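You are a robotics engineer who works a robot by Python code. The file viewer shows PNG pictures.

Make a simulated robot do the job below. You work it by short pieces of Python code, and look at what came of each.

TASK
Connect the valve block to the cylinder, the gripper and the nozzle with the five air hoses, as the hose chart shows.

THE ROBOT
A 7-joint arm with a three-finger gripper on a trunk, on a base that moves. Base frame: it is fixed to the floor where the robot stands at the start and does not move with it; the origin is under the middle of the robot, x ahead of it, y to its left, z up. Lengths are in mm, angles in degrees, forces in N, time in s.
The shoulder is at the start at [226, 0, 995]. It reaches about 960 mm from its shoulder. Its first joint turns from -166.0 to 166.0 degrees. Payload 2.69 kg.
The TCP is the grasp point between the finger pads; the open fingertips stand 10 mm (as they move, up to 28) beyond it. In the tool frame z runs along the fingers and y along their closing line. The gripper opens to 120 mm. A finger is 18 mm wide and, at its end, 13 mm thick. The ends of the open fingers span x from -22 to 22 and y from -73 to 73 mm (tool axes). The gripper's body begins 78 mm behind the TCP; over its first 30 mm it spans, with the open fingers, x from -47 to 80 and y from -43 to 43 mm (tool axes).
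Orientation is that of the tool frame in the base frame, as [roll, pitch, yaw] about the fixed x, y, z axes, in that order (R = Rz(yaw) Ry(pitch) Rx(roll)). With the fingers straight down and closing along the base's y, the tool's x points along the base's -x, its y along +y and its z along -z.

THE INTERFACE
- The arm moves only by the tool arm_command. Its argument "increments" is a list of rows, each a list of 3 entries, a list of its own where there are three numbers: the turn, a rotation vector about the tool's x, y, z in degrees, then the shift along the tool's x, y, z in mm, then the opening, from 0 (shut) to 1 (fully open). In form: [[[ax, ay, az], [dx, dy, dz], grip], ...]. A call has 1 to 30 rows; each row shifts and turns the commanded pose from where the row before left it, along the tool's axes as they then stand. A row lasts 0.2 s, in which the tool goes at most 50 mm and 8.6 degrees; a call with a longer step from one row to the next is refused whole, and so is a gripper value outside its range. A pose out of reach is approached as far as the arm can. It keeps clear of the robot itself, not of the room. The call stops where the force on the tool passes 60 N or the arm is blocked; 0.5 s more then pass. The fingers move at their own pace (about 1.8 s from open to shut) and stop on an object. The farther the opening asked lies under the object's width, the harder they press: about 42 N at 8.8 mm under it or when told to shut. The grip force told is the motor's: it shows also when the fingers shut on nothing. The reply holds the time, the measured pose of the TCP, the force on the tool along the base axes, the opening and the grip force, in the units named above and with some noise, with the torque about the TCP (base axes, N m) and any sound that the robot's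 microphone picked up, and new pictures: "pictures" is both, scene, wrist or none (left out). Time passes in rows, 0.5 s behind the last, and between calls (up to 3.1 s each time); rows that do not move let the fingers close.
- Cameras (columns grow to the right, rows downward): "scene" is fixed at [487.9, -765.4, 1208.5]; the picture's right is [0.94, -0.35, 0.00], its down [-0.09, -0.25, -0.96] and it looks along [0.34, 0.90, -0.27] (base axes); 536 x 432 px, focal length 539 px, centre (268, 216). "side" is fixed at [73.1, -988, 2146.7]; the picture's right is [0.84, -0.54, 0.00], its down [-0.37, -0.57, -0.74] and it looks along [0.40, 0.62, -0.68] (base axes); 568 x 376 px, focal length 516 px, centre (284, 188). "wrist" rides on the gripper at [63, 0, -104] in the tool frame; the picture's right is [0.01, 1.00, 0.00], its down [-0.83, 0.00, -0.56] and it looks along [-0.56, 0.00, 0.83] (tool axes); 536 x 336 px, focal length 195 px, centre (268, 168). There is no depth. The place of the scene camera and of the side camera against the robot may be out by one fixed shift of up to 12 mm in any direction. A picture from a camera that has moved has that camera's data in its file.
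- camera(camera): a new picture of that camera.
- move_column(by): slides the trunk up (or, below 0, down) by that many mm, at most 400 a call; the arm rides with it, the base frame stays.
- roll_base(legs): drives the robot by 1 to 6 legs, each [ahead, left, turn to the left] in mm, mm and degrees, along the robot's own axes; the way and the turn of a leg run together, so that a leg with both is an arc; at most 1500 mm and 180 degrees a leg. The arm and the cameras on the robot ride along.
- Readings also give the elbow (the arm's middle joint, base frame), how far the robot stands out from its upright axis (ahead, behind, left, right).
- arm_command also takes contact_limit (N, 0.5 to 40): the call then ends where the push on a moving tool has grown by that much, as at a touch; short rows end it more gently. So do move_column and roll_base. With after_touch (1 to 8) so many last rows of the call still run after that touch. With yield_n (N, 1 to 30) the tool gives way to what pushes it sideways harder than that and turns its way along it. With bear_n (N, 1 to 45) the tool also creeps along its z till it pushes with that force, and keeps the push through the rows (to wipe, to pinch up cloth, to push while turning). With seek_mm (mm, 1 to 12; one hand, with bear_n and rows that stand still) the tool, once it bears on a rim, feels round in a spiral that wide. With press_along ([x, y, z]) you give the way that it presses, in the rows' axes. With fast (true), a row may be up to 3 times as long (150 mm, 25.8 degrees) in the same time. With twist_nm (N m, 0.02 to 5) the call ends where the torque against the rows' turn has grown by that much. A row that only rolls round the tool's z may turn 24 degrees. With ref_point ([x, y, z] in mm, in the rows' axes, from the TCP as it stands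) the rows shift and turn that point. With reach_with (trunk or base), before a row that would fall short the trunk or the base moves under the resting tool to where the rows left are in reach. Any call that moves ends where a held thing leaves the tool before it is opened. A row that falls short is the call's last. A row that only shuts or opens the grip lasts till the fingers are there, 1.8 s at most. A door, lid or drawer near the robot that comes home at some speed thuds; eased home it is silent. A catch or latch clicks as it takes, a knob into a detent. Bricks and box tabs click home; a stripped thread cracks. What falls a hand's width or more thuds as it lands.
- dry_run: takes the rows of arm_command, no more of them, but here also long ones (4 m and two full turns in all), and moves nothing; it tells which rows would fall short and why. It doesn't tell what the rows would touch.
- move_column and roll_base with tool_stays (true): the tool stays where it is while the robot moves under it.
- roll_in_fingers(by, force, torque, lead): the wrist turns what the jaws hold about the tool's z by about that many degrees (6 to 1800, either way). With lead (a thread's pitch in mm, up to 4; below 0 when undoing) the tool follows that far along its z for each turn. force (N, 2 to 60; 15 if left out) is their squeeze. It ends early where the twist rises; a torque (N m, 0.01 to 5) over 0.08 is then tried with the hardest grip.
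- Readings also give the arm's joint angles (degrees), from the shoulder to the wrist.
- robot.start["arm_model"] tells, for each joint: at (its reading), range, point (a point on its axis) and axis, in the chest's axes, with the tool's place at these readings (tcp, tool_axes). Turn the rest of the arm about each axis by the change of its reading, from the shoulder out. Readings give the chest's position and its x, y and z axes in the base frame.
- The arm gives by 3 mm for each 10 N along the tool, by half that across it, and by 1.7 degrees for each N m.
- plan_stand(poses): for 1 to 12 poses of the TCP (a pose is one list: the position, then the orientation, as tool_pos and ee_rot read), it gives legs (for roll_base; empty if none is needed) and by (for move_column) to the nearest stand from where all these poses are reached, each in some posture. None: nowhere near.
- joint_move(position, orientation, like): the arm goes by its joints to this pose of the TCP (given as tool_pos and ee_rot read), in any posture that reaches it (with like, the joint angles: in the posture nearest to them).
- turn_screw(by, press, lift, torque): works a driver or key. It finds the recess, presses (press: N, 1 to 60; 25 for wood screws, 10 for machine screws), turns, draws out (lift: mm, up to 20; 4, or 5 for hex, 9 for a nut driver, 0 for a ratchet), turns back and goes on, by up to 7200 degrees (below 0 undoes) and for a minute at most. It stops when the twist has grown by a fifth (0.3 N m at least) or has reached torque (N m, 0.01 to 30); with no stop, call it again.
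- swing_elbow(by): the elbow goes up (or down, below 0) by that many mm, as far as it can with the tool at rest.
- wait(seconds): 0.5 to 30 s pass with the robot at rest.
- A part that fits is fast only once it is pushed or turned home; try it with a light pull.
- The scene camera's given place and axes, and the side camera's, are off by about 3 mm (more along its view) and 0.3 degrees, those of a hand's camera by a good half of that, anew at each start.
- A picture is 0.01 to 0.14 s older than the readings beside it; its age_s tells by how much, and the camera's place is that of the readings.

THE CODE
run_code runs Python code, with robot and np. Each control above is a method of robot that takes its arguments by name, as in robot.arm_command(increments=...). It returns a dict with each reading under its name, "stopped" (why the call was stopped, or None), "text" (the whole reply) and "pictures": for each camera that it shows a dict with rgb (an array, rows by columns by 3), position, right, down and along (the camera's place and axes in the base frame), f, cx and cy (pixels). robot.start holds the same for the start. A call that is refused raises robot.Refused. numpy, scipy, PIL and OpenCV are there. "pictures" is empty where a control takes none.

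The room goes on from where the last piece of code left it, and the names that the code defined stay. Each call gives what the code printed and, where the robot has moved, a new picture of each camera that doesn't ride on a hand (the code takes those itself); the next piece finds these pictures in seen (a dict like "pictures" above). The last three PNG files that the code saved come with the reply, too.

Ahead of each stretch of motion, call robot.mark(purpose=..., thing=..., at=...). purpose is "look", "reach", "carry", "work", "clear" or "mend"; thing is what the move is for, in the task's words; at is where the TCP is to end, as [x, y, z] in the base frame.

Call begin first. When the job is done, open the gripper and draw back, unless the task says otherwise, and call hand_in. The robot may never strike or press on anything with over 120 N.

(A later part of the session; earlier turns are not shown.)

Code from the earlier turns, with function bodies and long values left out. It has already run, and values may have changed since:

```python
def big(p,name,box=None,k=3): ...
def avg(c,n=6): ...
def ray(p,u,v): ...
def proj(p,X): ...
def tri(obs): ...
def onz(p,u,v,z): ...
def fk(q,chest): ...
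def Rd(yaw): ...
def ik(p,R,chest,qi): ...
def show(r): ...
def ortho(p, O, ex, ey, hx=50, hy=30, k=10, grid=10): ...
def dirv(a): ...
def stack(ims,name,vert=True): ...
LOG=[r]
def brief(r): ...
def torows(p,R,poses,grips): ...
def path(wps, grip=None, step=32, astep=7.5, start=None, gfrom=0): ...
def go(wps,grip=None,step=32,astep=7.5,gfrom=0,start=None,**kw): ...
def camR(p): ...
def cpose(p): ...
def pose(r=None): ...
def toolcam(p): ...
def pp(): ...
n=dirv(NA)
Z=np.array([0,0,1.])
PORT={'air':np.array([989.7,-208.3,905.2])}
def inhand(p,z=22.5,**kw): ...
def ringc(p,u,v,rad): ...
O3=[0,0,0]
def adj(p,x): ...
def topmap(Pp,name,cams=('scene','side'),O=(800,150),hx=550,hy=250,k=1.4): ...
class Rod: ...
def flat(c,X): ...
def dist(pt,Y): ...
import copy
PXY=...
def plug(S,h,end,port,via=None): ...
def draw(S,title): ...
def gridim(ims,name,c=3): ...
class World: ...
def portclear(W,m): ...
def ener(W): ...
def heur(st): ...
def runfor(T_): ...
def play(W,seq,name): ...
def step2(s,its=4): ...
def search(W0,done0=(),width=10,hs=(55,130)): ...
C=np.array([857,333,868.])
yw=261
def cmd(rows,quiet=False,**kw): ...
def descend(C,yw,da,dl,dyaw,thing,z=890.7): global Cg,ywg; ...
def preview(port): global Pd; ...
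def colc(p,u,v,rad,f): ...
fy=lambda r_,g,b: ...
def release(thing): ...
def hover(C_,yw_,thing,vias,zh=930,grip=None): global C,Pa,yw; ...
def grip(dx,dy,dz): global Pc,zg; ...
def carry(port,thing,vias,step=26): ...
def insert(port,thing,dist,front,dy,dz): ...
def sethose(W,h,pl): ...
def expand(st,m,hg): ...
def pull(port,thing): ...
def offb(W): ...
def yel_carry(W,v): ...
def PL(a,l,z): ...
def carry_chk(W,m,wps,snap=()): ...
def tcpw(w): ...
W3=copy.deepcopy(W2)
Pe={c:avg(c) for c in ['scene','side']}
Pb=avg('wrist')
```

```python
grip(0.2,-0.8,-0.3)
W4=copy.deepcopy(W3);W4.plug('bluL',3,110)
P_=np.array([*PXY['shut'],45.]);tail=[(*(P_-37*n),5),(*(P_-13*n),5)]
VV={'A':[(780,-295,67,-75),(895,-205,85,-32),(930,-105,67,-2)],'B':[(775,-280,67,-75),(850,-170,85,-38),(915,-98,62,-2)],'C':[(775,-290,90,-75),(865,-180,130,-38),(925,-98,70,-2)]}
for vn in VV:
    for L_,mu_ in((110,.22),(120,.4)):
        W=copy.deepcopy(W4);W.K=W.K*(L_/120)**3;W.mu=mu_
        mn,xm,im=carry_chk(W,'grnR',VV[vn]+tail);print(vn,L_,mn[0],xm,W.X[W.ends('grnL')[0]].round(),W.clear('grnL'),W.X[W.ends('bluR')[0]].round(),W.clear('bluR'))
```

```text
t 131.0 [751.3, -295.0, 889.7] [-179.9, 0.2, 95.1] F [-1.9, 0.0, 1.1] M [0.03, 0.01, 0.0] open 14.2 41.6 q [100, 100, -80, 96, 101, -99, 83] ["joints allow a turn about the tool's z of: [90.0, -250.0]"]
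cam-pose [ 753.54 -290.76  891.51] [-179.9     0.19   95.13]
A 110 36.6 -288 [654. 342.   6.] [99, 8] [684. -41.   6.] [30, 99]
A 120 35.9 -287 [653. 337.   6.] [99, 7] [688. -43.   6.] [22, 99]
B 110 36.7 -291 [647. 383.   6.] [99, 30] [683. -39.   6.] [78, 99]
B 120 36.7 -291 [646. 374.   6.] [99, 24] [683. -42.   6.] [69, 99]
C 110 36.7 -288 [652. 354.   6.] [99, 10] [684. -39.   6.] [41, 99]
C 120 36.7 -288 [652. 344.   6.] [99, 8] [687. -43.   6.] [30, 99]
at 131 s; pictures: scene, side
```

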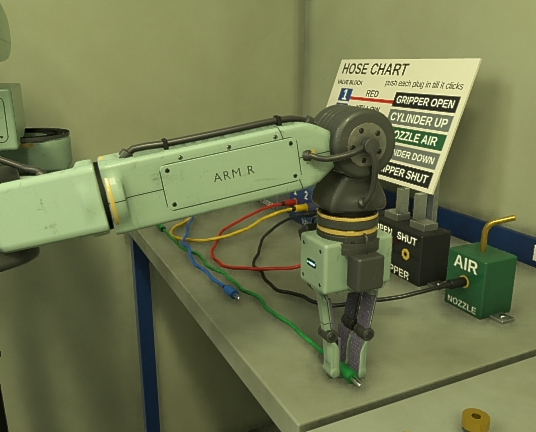

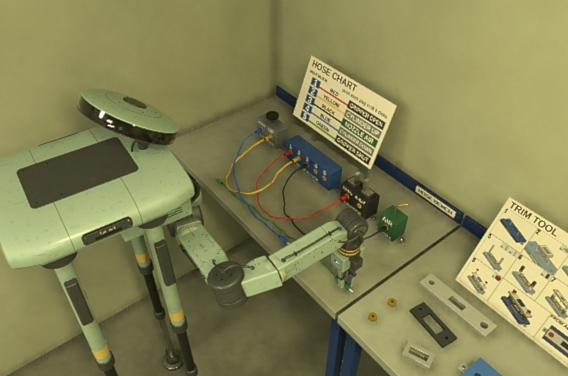

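```python
PORT['shut'][2]=905.8
carry('shut','green hose plug to gripper SHUT',[tcpw(w) for w in [(772,-277,60,-76),(843,-160,80,-38),(912,-97,62,-2)]],step=26)
Pe={c:avg(c,3) for c in ['scene']};topmap(Pe,'c.png',cams=('scene',))
```

```text
t 135.0 [927.1, -91.0, 928.5] [179.8, -0.2, -175.2] F [-0.6, 0.5, 0.0] M [-0.01, -0.02, -0.02] open 14.2 41.6 q [67, 102, -78, 88, 102, -102, 18] ["joints allow a turn about the tool's z of: [160.0, -190.0]"]
cam-pose [927.35 -90.01 928.99] [ 179.83   -0.2  -175.2 ]
at 135 s; pictures: scene, side, a.png, b.png, c.png
```

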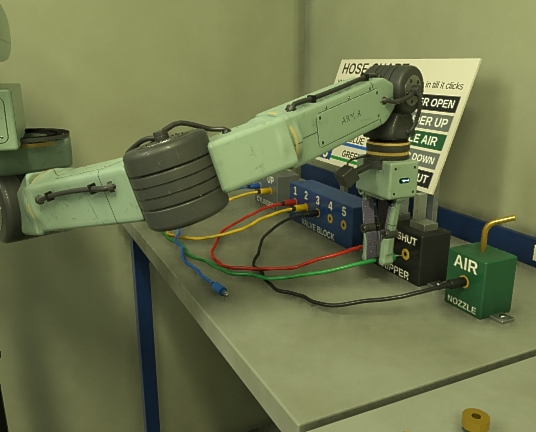

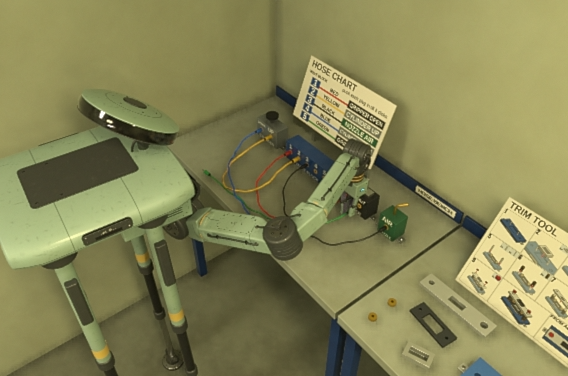

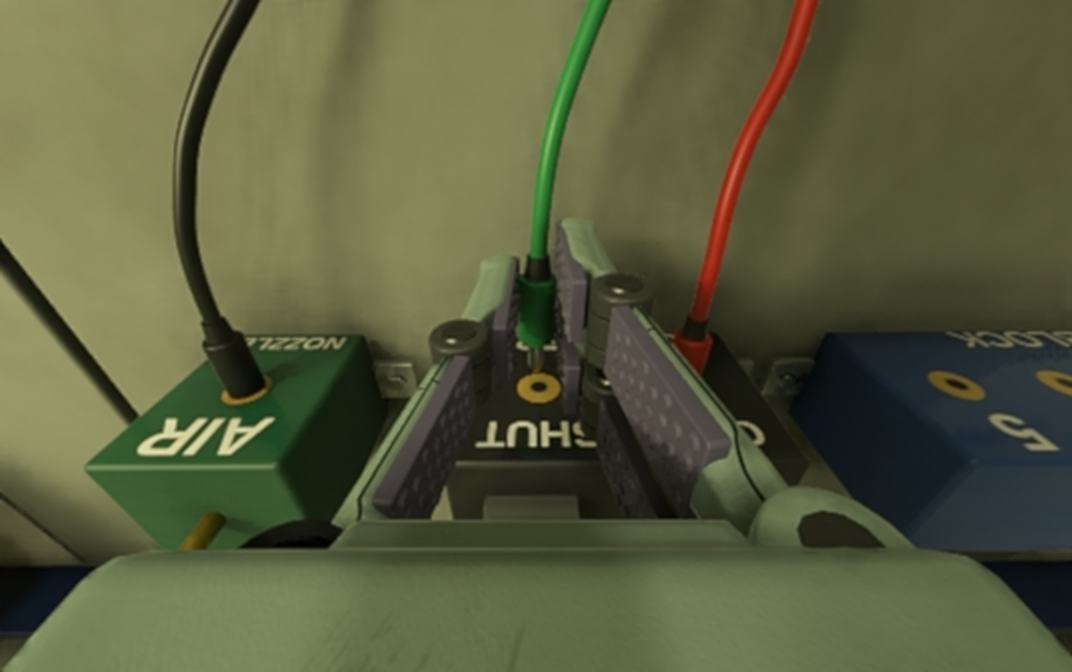

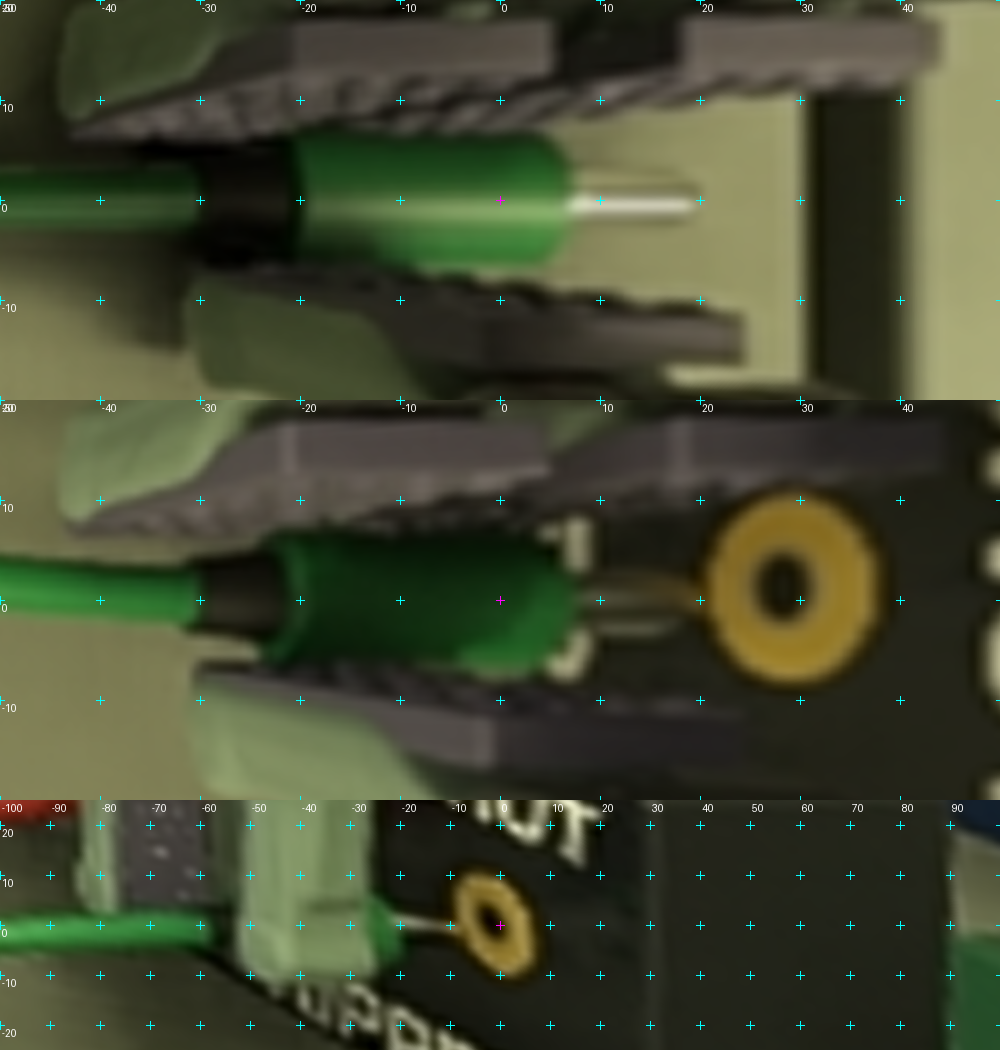

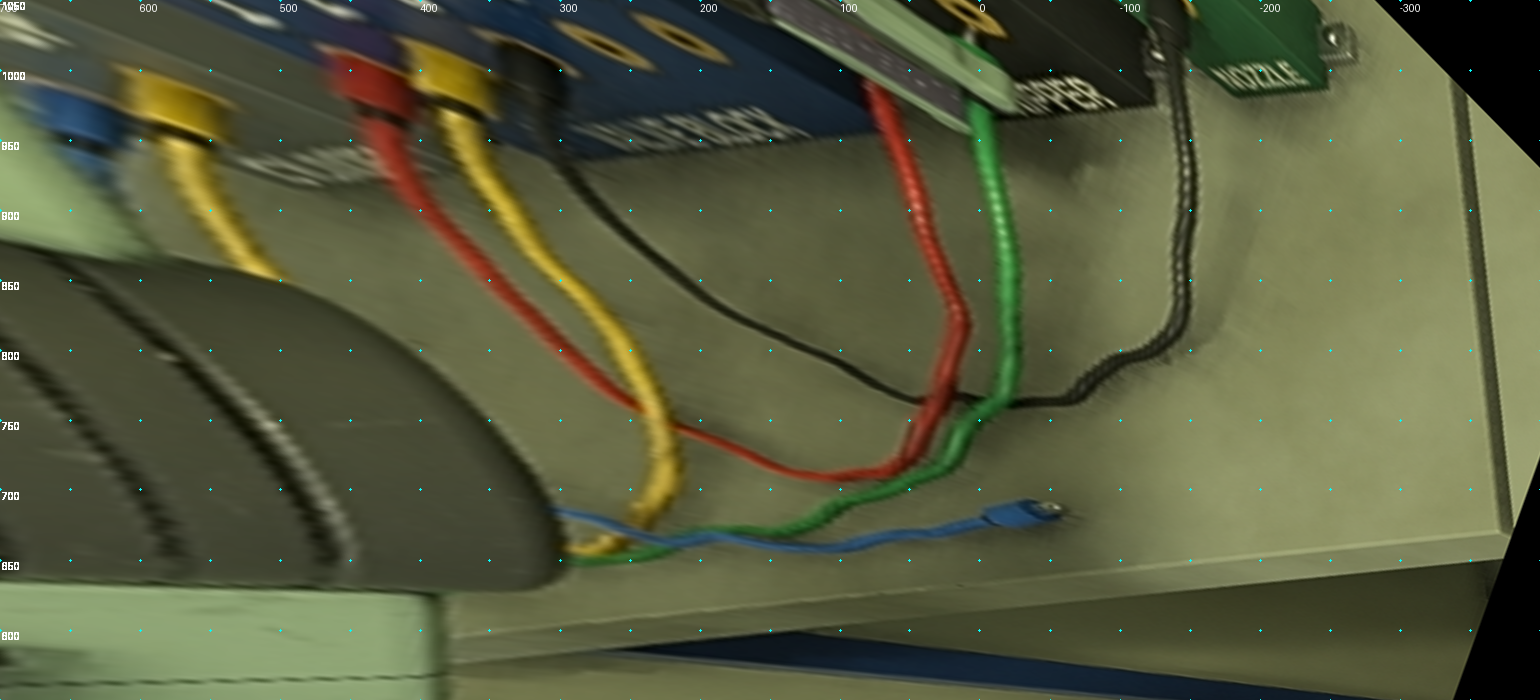

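```python
r=insert('shut','green hose plug in gripper SHUT',28.2,7.4,1.1,-0.4)
Pe={c:avg(c) for c in ['scene','side']};topmap(Pe,'b.png',O=(720,150),hx=400,hy=140,k=1.8)
```

```text
t 137.6 [953.7, -87.9, 929.2] [179.9, -0.5, -175.1] F [-12.5, -0.9, 0.9] M [-0.01, 0.13, 0.03] open 14.2 42.1 q [62, 103, -80, 82, 102, -102, 17] ["joints allow a turn about the tool's z of: [160.0, -190.0]", 'heard: snap']
cam-pose [953.54 -86.87 929.65] [-179.93   -0.6  -175.08]
t 138.7 [951.8, -87.1, 927.6] [179.9, 0.5, -174.9] F [6.0, 0.9, -0.4] M [0.02, -0.15, 0.01] open 14.2 41.8 q [63, 103, -79, 83, 102, -102, 17] ['mean force: [3.98, 0.05, 0.99]', "joints allow a turn about the tool's z of: [160.0, -190.0]"]
at 139 s; pictures: scene, side, a.png, b.png
```

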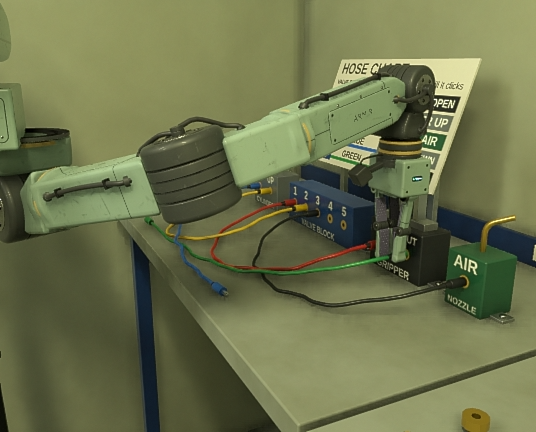

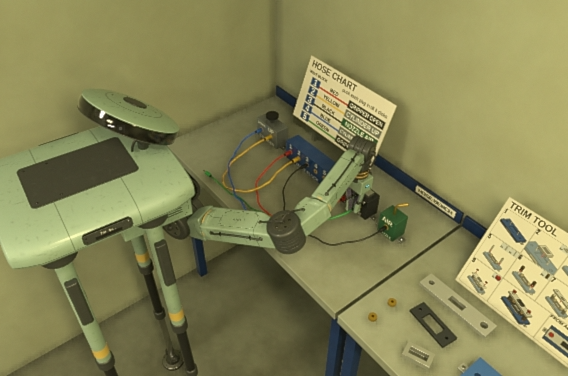

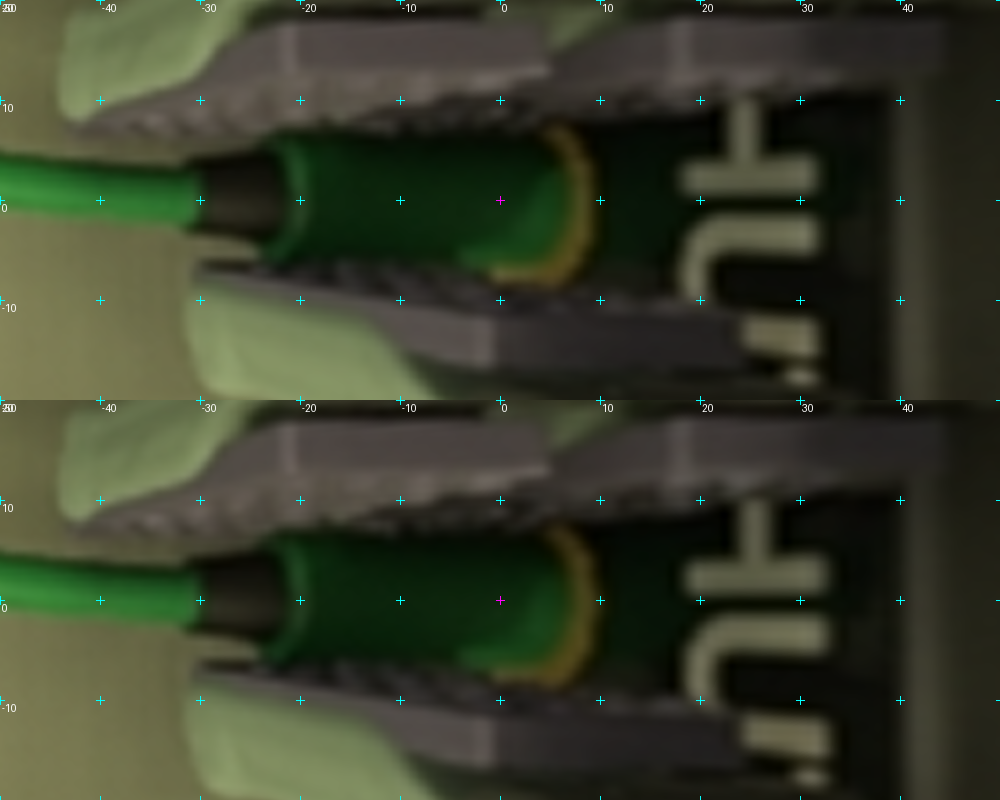

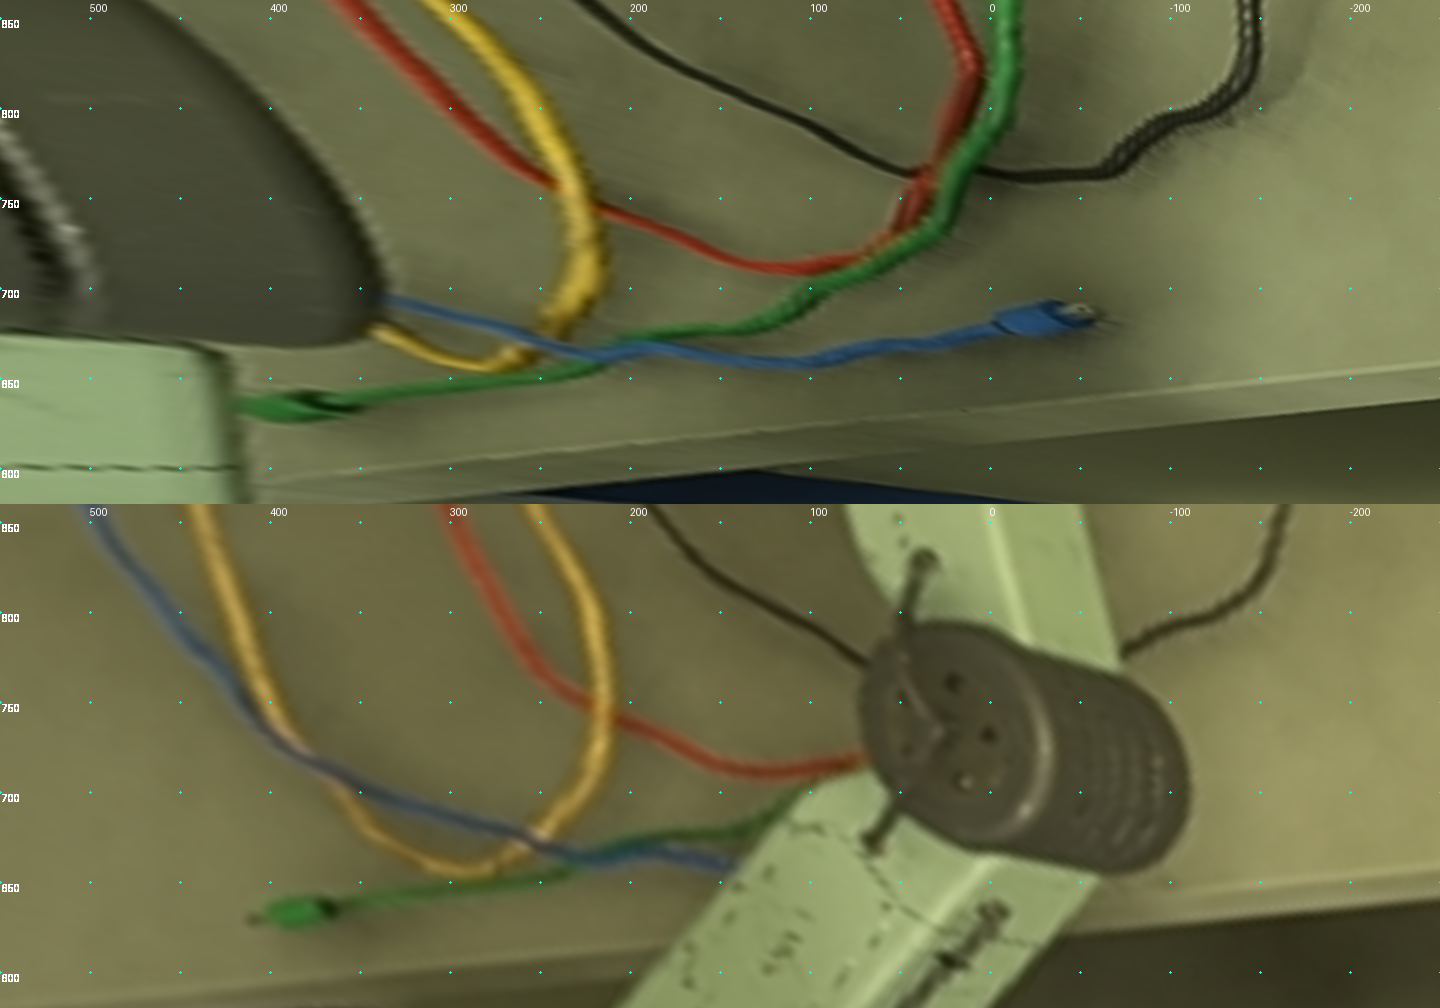

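```python
release('green hose plug in gripper SHUT')
hover((684,-29),100,'blue hose, right plug',[((850,-72,982),163),((710,-25,965),108)],zh=932)
```

```text
t 143.1 [681.7, -19.5, 931.0] [179.8, 0.4, 100.0] F [0.6, 0.0, -1.2] M [0.0, 0.04, -0.02] open 25.2 0.1 q [103, 110, -64, 136, 122, -92, 119] ["joints allow a turn about the tool's z of: [0.0, -300.0]"]
cam-pose [682.61 -17.8  931.84] [179.87   0.22  99.96]
at 143 s; pictures: scene, side, a.png, b.png
```

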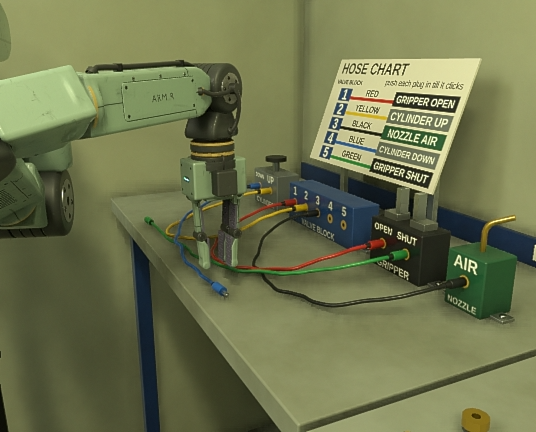

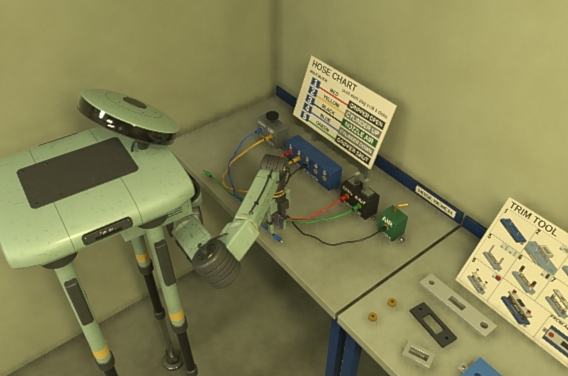

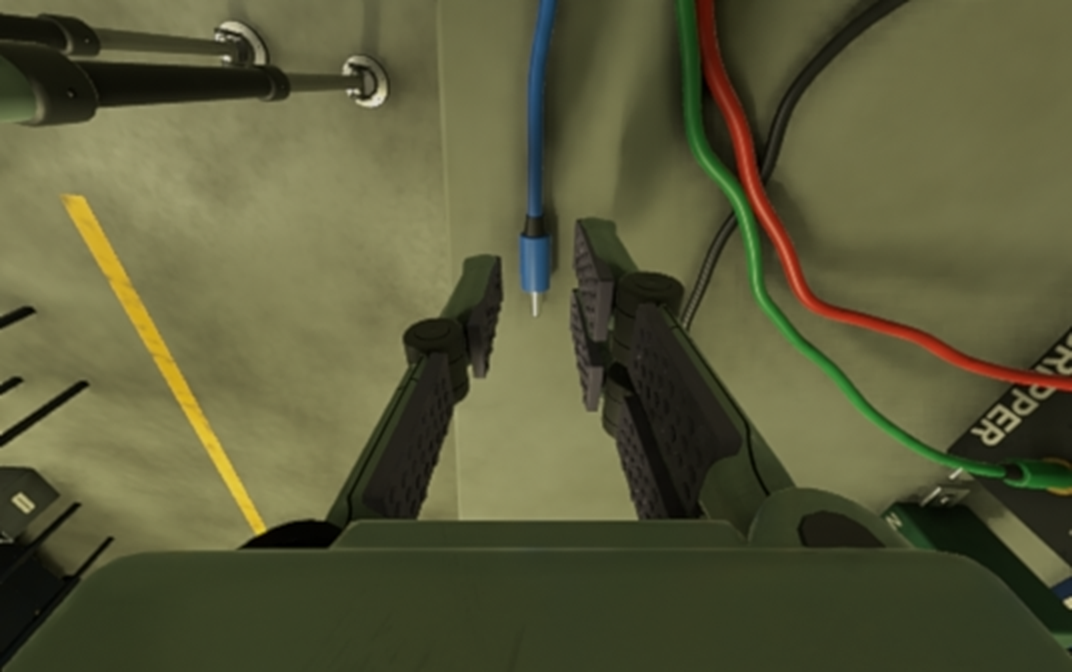

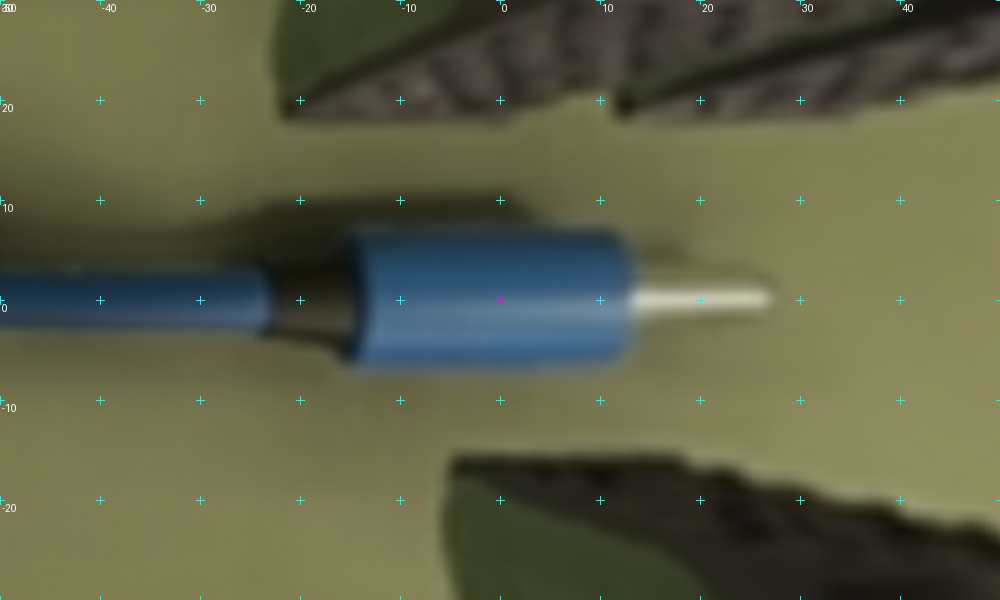

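```python
r=descend(C,yw,-2.1,0.2,0.5,'blue hose, right plug',z=891.2)
Pb=avg('wrist');stack([inhand(Pb)],'a.png')
W5=copy.deepcopy(W4);W5.carry('grnR',VV['B']+tail)
P_=np.array([*PXY['v4'],45.]);tail=[(*(P_-37*n),5),(*(P_-13*n),5)]
VV={'A':[(705,-28,65,-70),(820,40,85,-30),(905,130,65,0)],'B':[(705,-30,80,-68),(830,30,115,-28),(908,130,70,0)],'C':[(700,-15,60,-72),(800,70,80,-36),(905,135,65,0)]}
for vn in VV:
    for L_,mu_ in((110,.22),(120,.4)):
        W=copy.deepcopy(W5);W.K=W.K*(L_/120)**3;W.mu=mu_
        mn,xm,im=carry_chk(W,'bluR',VV[vn]+tail);print(vn,L_,mn[0],xm,W.X[W.ends('grnL')[0]].round(),W.clear('grnL'))
```

```text
target [681.83 -16.08 891.2 ] 100.5
t 145.1 [680.8, -17.7, 888.9] [-179.8, 0.0, 100.5] F [0.1, 0.2, -0.2] M [0.0, 0.01, 0.03] open 25.2 0.0 q [102, 108, -70, 140, 117, -88, 120] ["joints allow a turn about the tool's z of: [10.0, -300.0]"]
cam-pose [681.09 -16.73 891.37] [-179.74    0.06  100.54]
A 110 18.1 -294 [640. 379.   6.] [99, 35]
A 120 17.9 -294 [642. 379.   6.] [99, 32]
B 110 18.3 -294 [639. 379.   6.] [99, 35]
B 120 18.1 -294 [642. 378.   6.] [99, 33]
C 110 17.8 -298 [638. 378.   6.] [99, 37]
C 120 17.6 -298 [641. 378.   6.] [99, 35]
at 145 s; pictures: scene, side, a.png
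```

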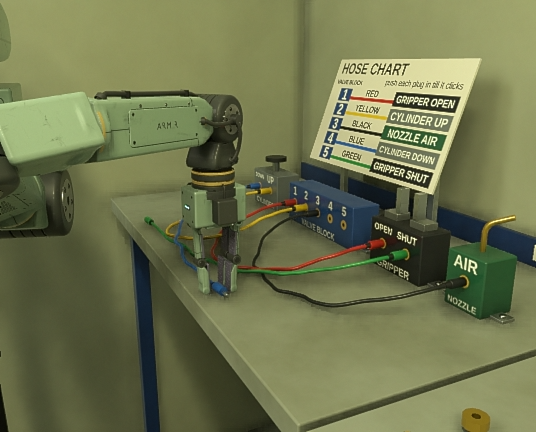

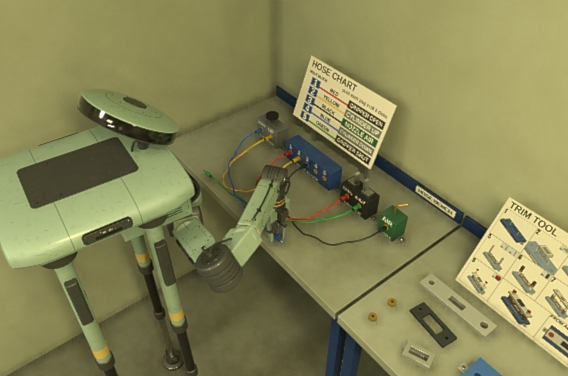

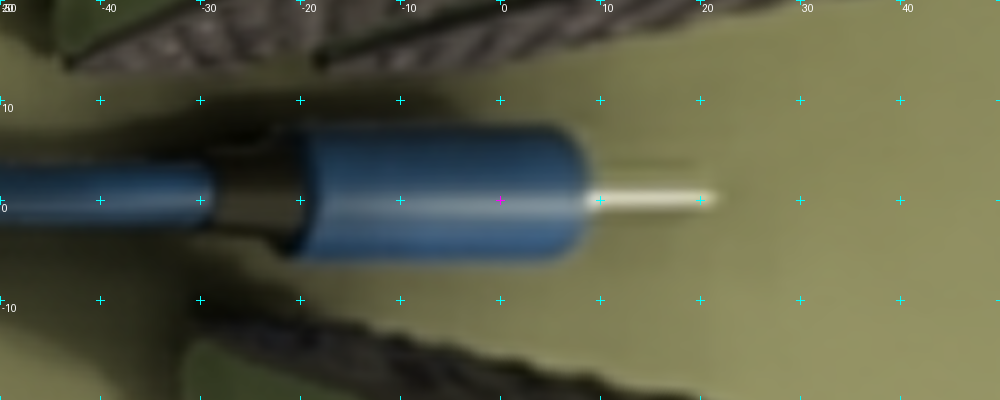

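```python
grip(-1.0,0.3,0)
carry('v4','blue hose plug to valve block port 4',[tcpw(w) for w in [(700,-28,68,-71),(822,40,92,-30),(905,130,66,0)]],step=24)
```

```text
t 146.2 [680.8, -21.3, 888.5] [179.9, -0.3, 100.6] F [0.4, -0.2, 0.0] M [-0.04, 0.01, 0.0] open 14.0 40.2 q [102, 108, -70, 140, 117, -88, 119] ["joints allow a turn about the tool's z of: [10.0, -300.0]"]
cam-pose [681.29 -17.61 890.56] [179.91  -0.5  100.52]
t 150.1 [908.9, 136.9, 925.3] [-179.8, -0.1, -174.8] F [-0.9, 0.5, 0.1] M [0.0, -0.03, -0.02] open 14.0 41.5 q [49, 105, -78, 101, 107, -99, 49] ["joints allow a turn about the tool's z of: [130.0, -220.0]"]
cam-pose [909.22 138.47 928.31] [-179.81    0.01 -174.67]
at 150 s; pictures: scene, side, a.png, b.png
```

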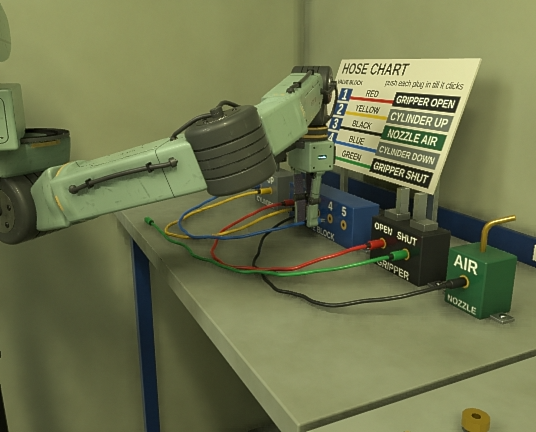

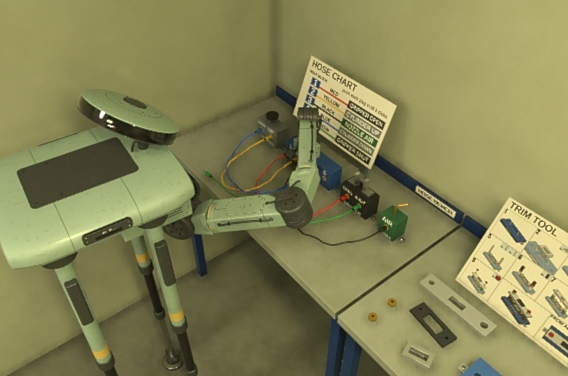

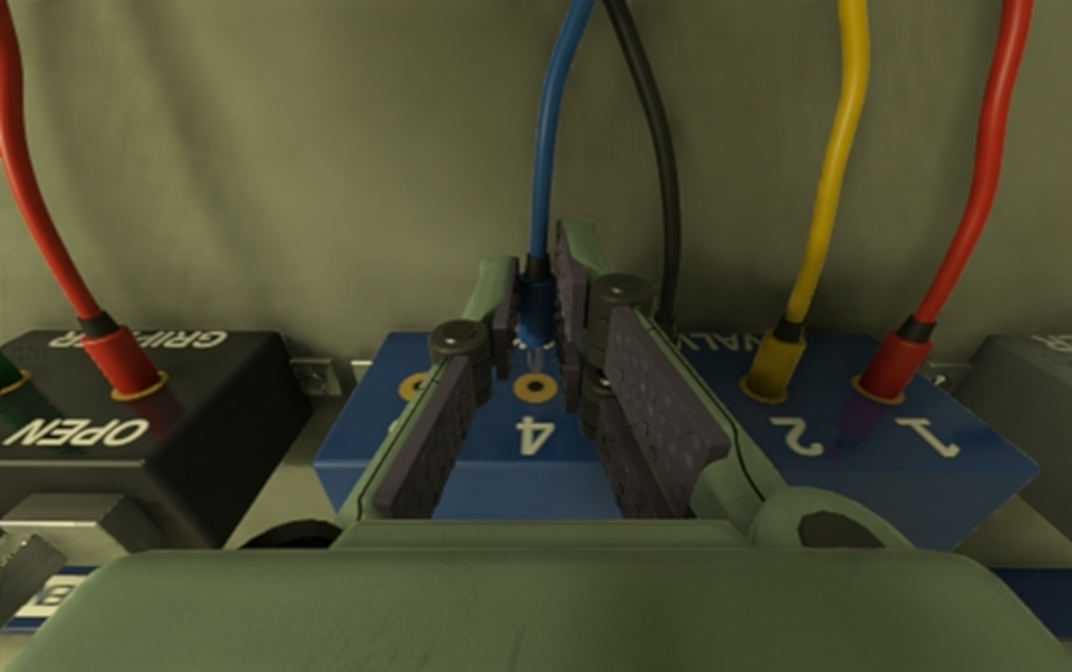

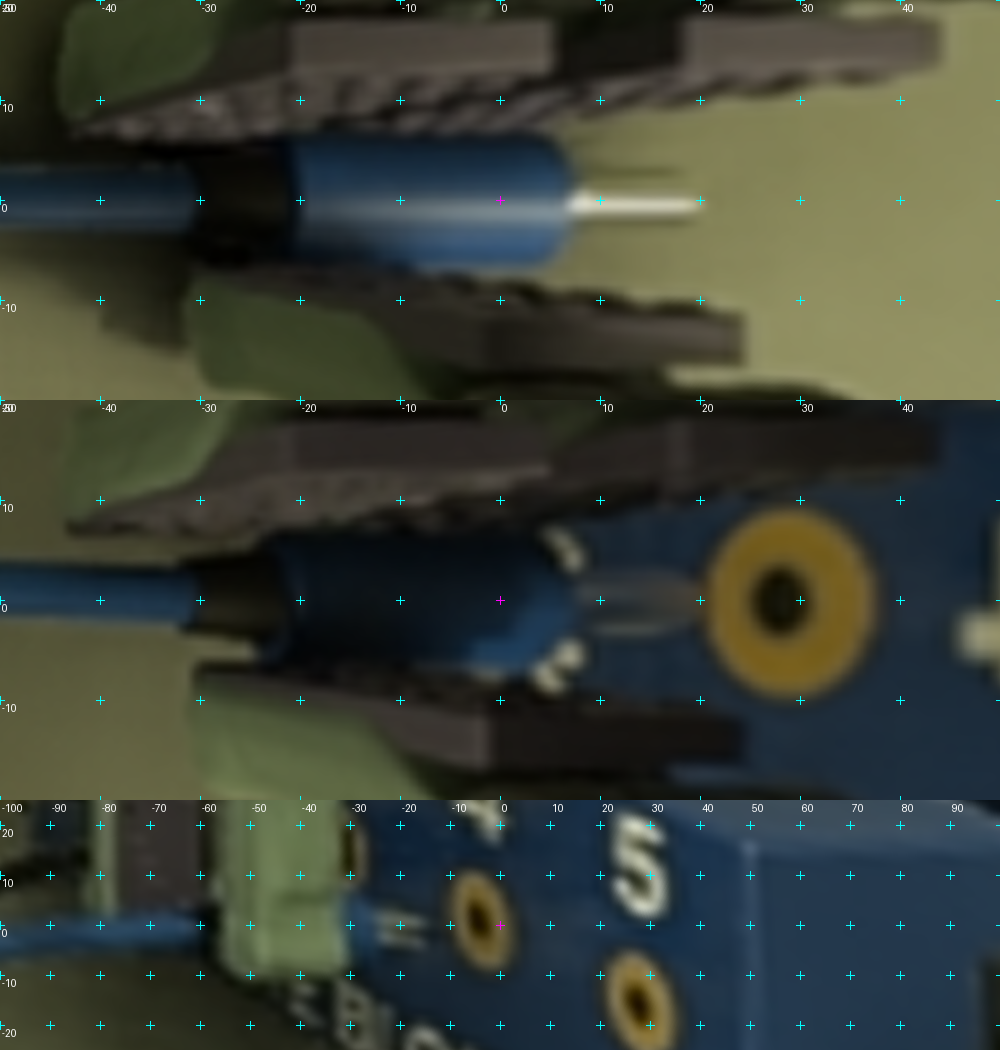

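```python
def pull(port,thing):
    F=-np.array(LOG[-1]['ft_force'])@n;b=float(np.clip(F/4.2+4.0,2,9))
    robot.mark(purpose='work',thing='light pull on '+thing,at=(PORT[port]-25*n+22.5*Z).tolist())
    return cmd([[O3,[b/3,0,0],0]]*3+[[O3,O3,0]]*2)
r=insert('v4','blue hose plug in valve block port 4',27.1,7.3,-0.2,-1.3)
Pe={c:avg(c) for c in ['scene','side']};topmap(Pe,'b.png',O=(720,150),hx=400,hy=140,k=1.8)
```

```text
t 152.6 [932.9, 137.9, 927.8] [-179.7, -1.1, -174.6] F [-12.4, -1.8, -1.7] M [-0.04, 0.31, -0.01] open 14.0 41.2 q [46, 105, -79, 94, 107, -100, 46] ["joints allow a turn about the tool's z of: [130.0, -220.0]", 'heard: snap']
cam-pose [934.06 139.79 928.15] [-179.65   -0.97 -174.59]
t 153.6 [934.1, 138.6, 927.6] [-179.6, 0.2, -174.8] F [8.1, 1.0, -3.0] M [0.04, -0.07, 0.05] open 14.0 41.6 q [47, 105, -79, 96, 106, -99, 47] ['mean force: [7.86, 1.08, -3.11]', "joints allow a turn about the tool's z of: [130.0, -220.0]"]
at 154 s; pictures: scene, side, a.png, b.png
```

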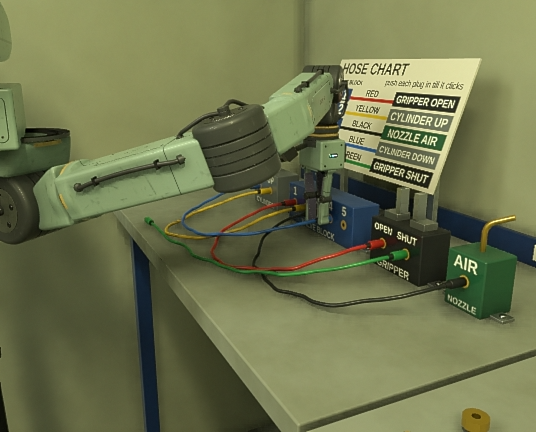

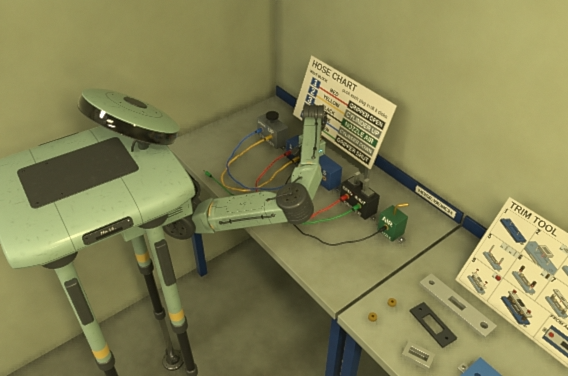

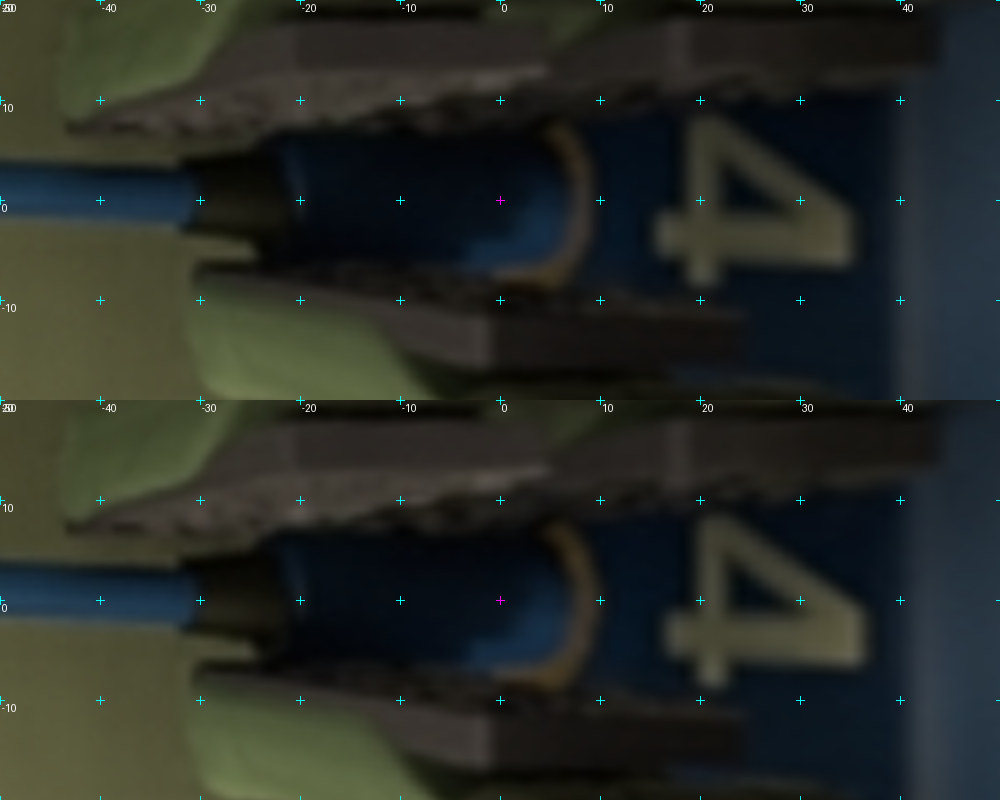

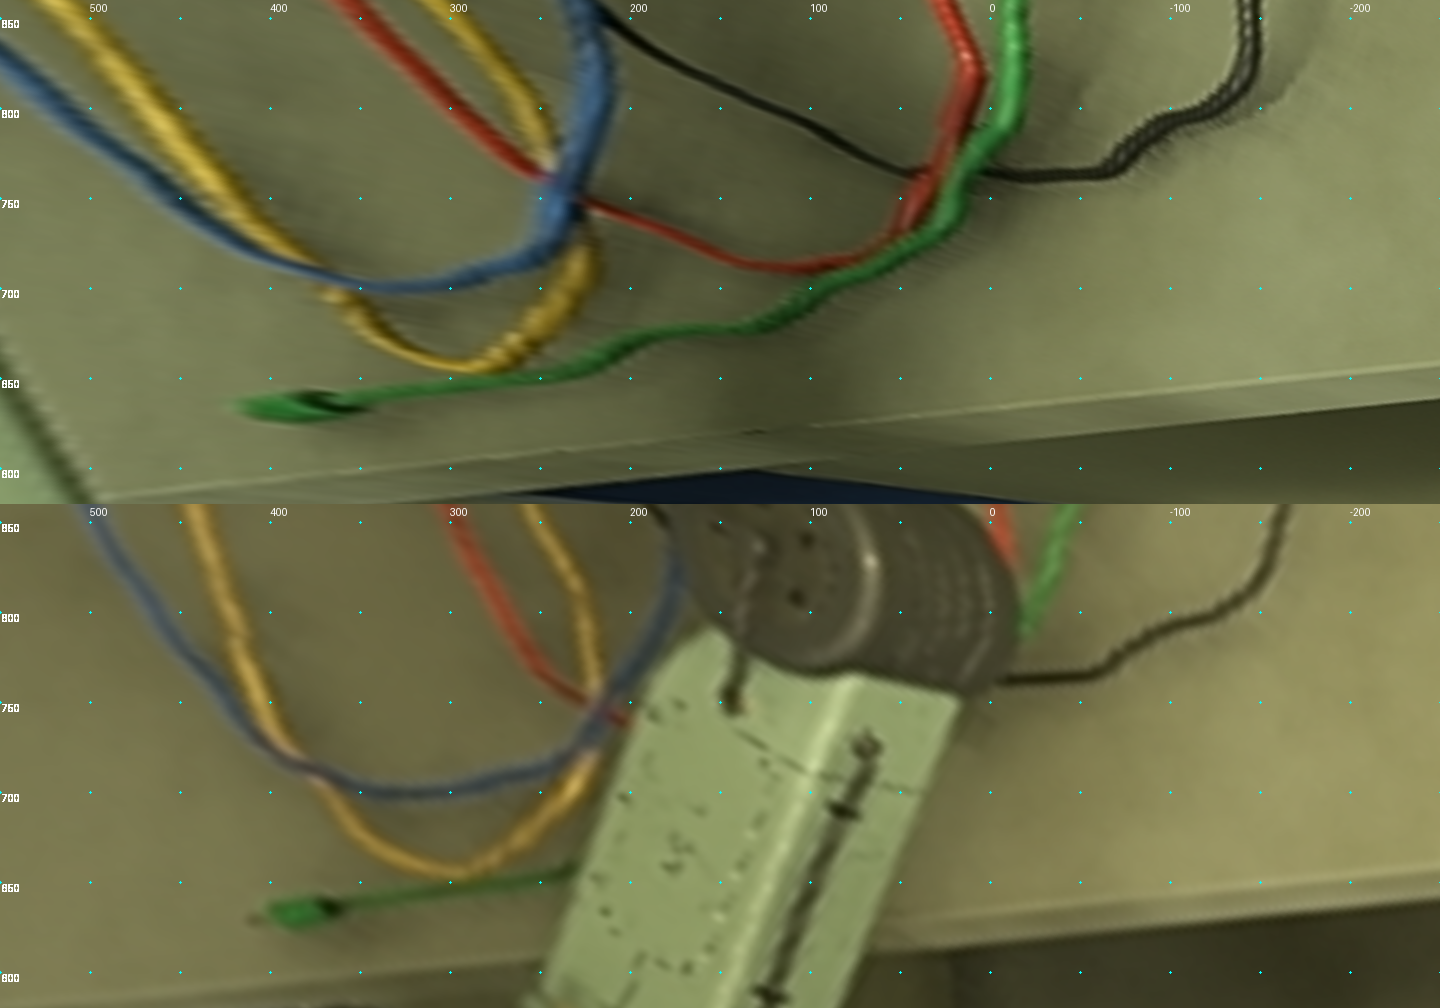

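```python
release('blue hose plug in valve block port 4')
hover((637,382),279,'green hose, left plug',[((855,185,982),205),((665,350,965),272)],zh=932)
```

```text
t 158.4 [638.1, 370.3, 930.0] [179.8, -0.1, -81.2] F [1.3, 0.0, -0.4] M [0.0, 0.02, 0.01] open 25.3 0.0 q [18, 105, -67, 128, 116, -98, 17] ["joints allow a turn about the tool's z of: [160.0, -190.0]"]
cam-pose [639.61 370.66 930.61] [179.86  -0.09 -81.1 ]
at 158 s; pictures: scene, side, a.png, b.png
```

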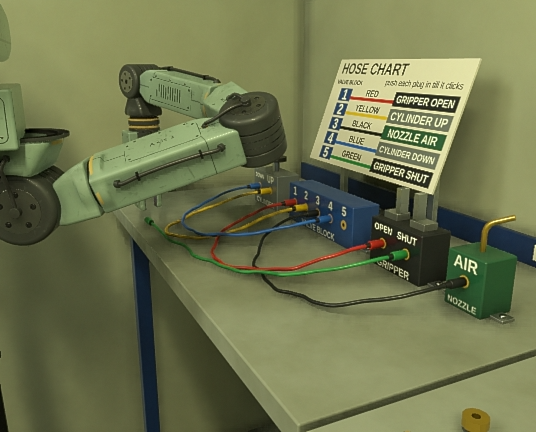

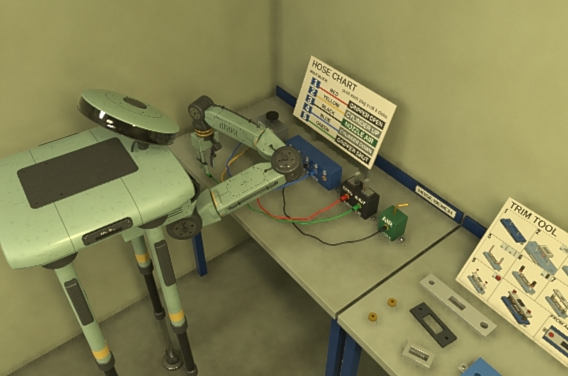

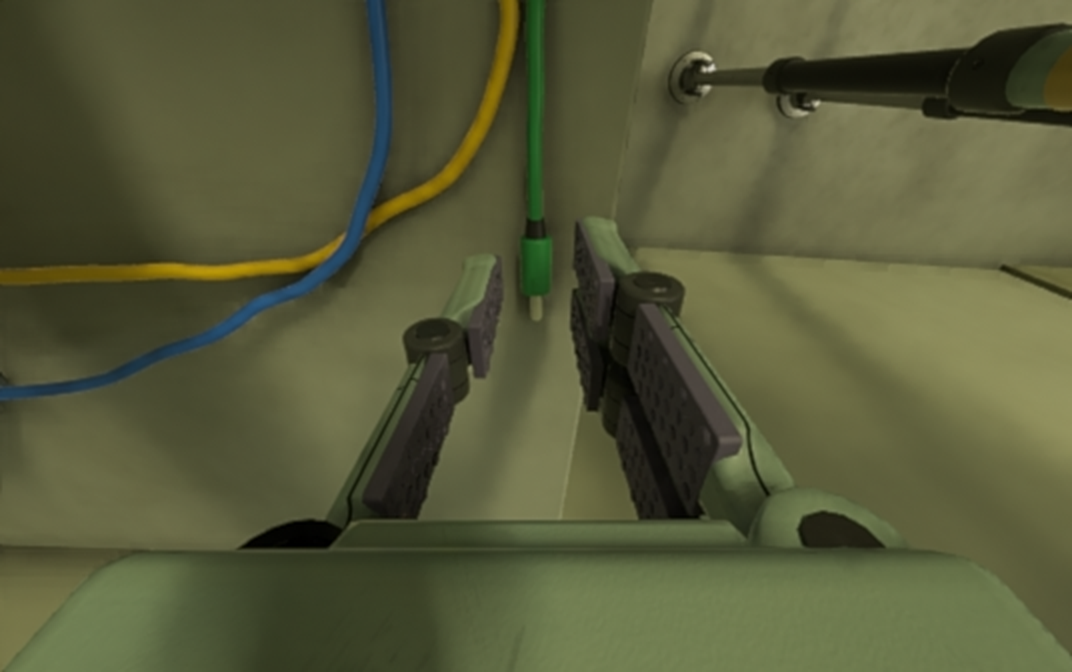

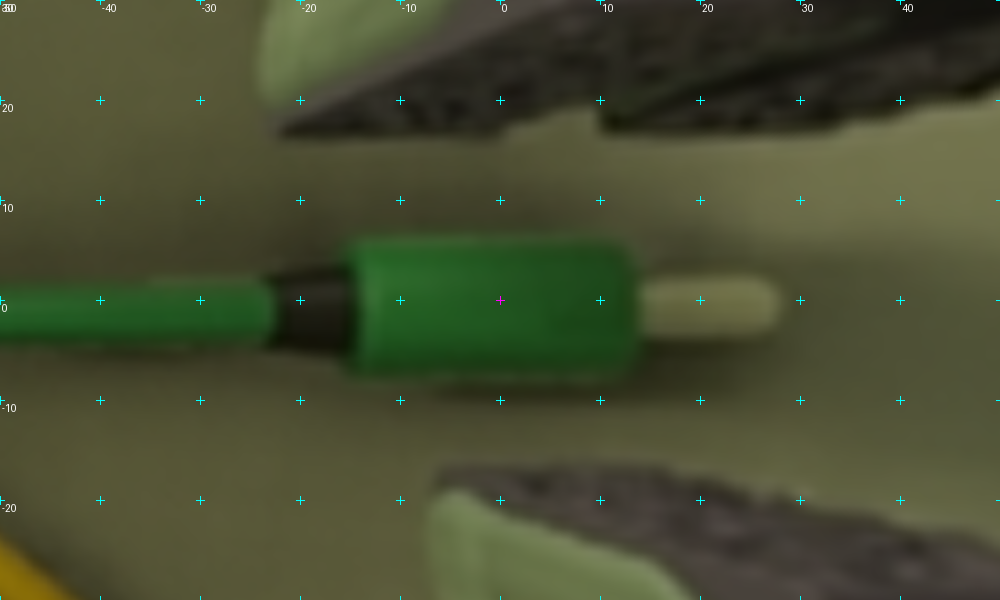

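```python
r=descend(C,yw,-1.6,-0.9,0.6,'green hose, left plug',z=891.2)
Pb=avg('wrist');stack([inhand(Pb)],'a.png')
W6=copy.deepcopy(W5);W6.carry('bluR',VV['A']+tail)
P_=np.array([*PXY['v5'],45.]);tail=[(*(P_-37*n),5),(*(P_-13*n),5)]
VV={'A':[(662,360,78,88),(790,235,100,48),(905,98,70,9)]}
W=copy.deepcopy(W6);mn,xm,im=carry_chk(W,'grnL',VV['A']+tail,(.3,.6,1));print(mn,xm);gridim(im,'b.png')
```

```text
target [639.97 369.71 891.2 ] 279.6
t 160.4 [638.6, 368.4, 890.2] [179.9, 0.0, -80.7] F [0.6, 0.2, 0.0] M [0.02, 0.03, 0.0] open 25.3 0.0 q [18, 102, -72, 132, 111, -95, 17] ["joints allow a turn about the tool's z of: [160.0, -190.0]"]
cam-pose [638.96 366.44 891.19] [179.93  -0.01 -80.68]
(np.float64(20.5), [645.0, 375.0, 32.0, 94.0]) -308
at 160 s; pictures: scene, side, a.png, b.png
```

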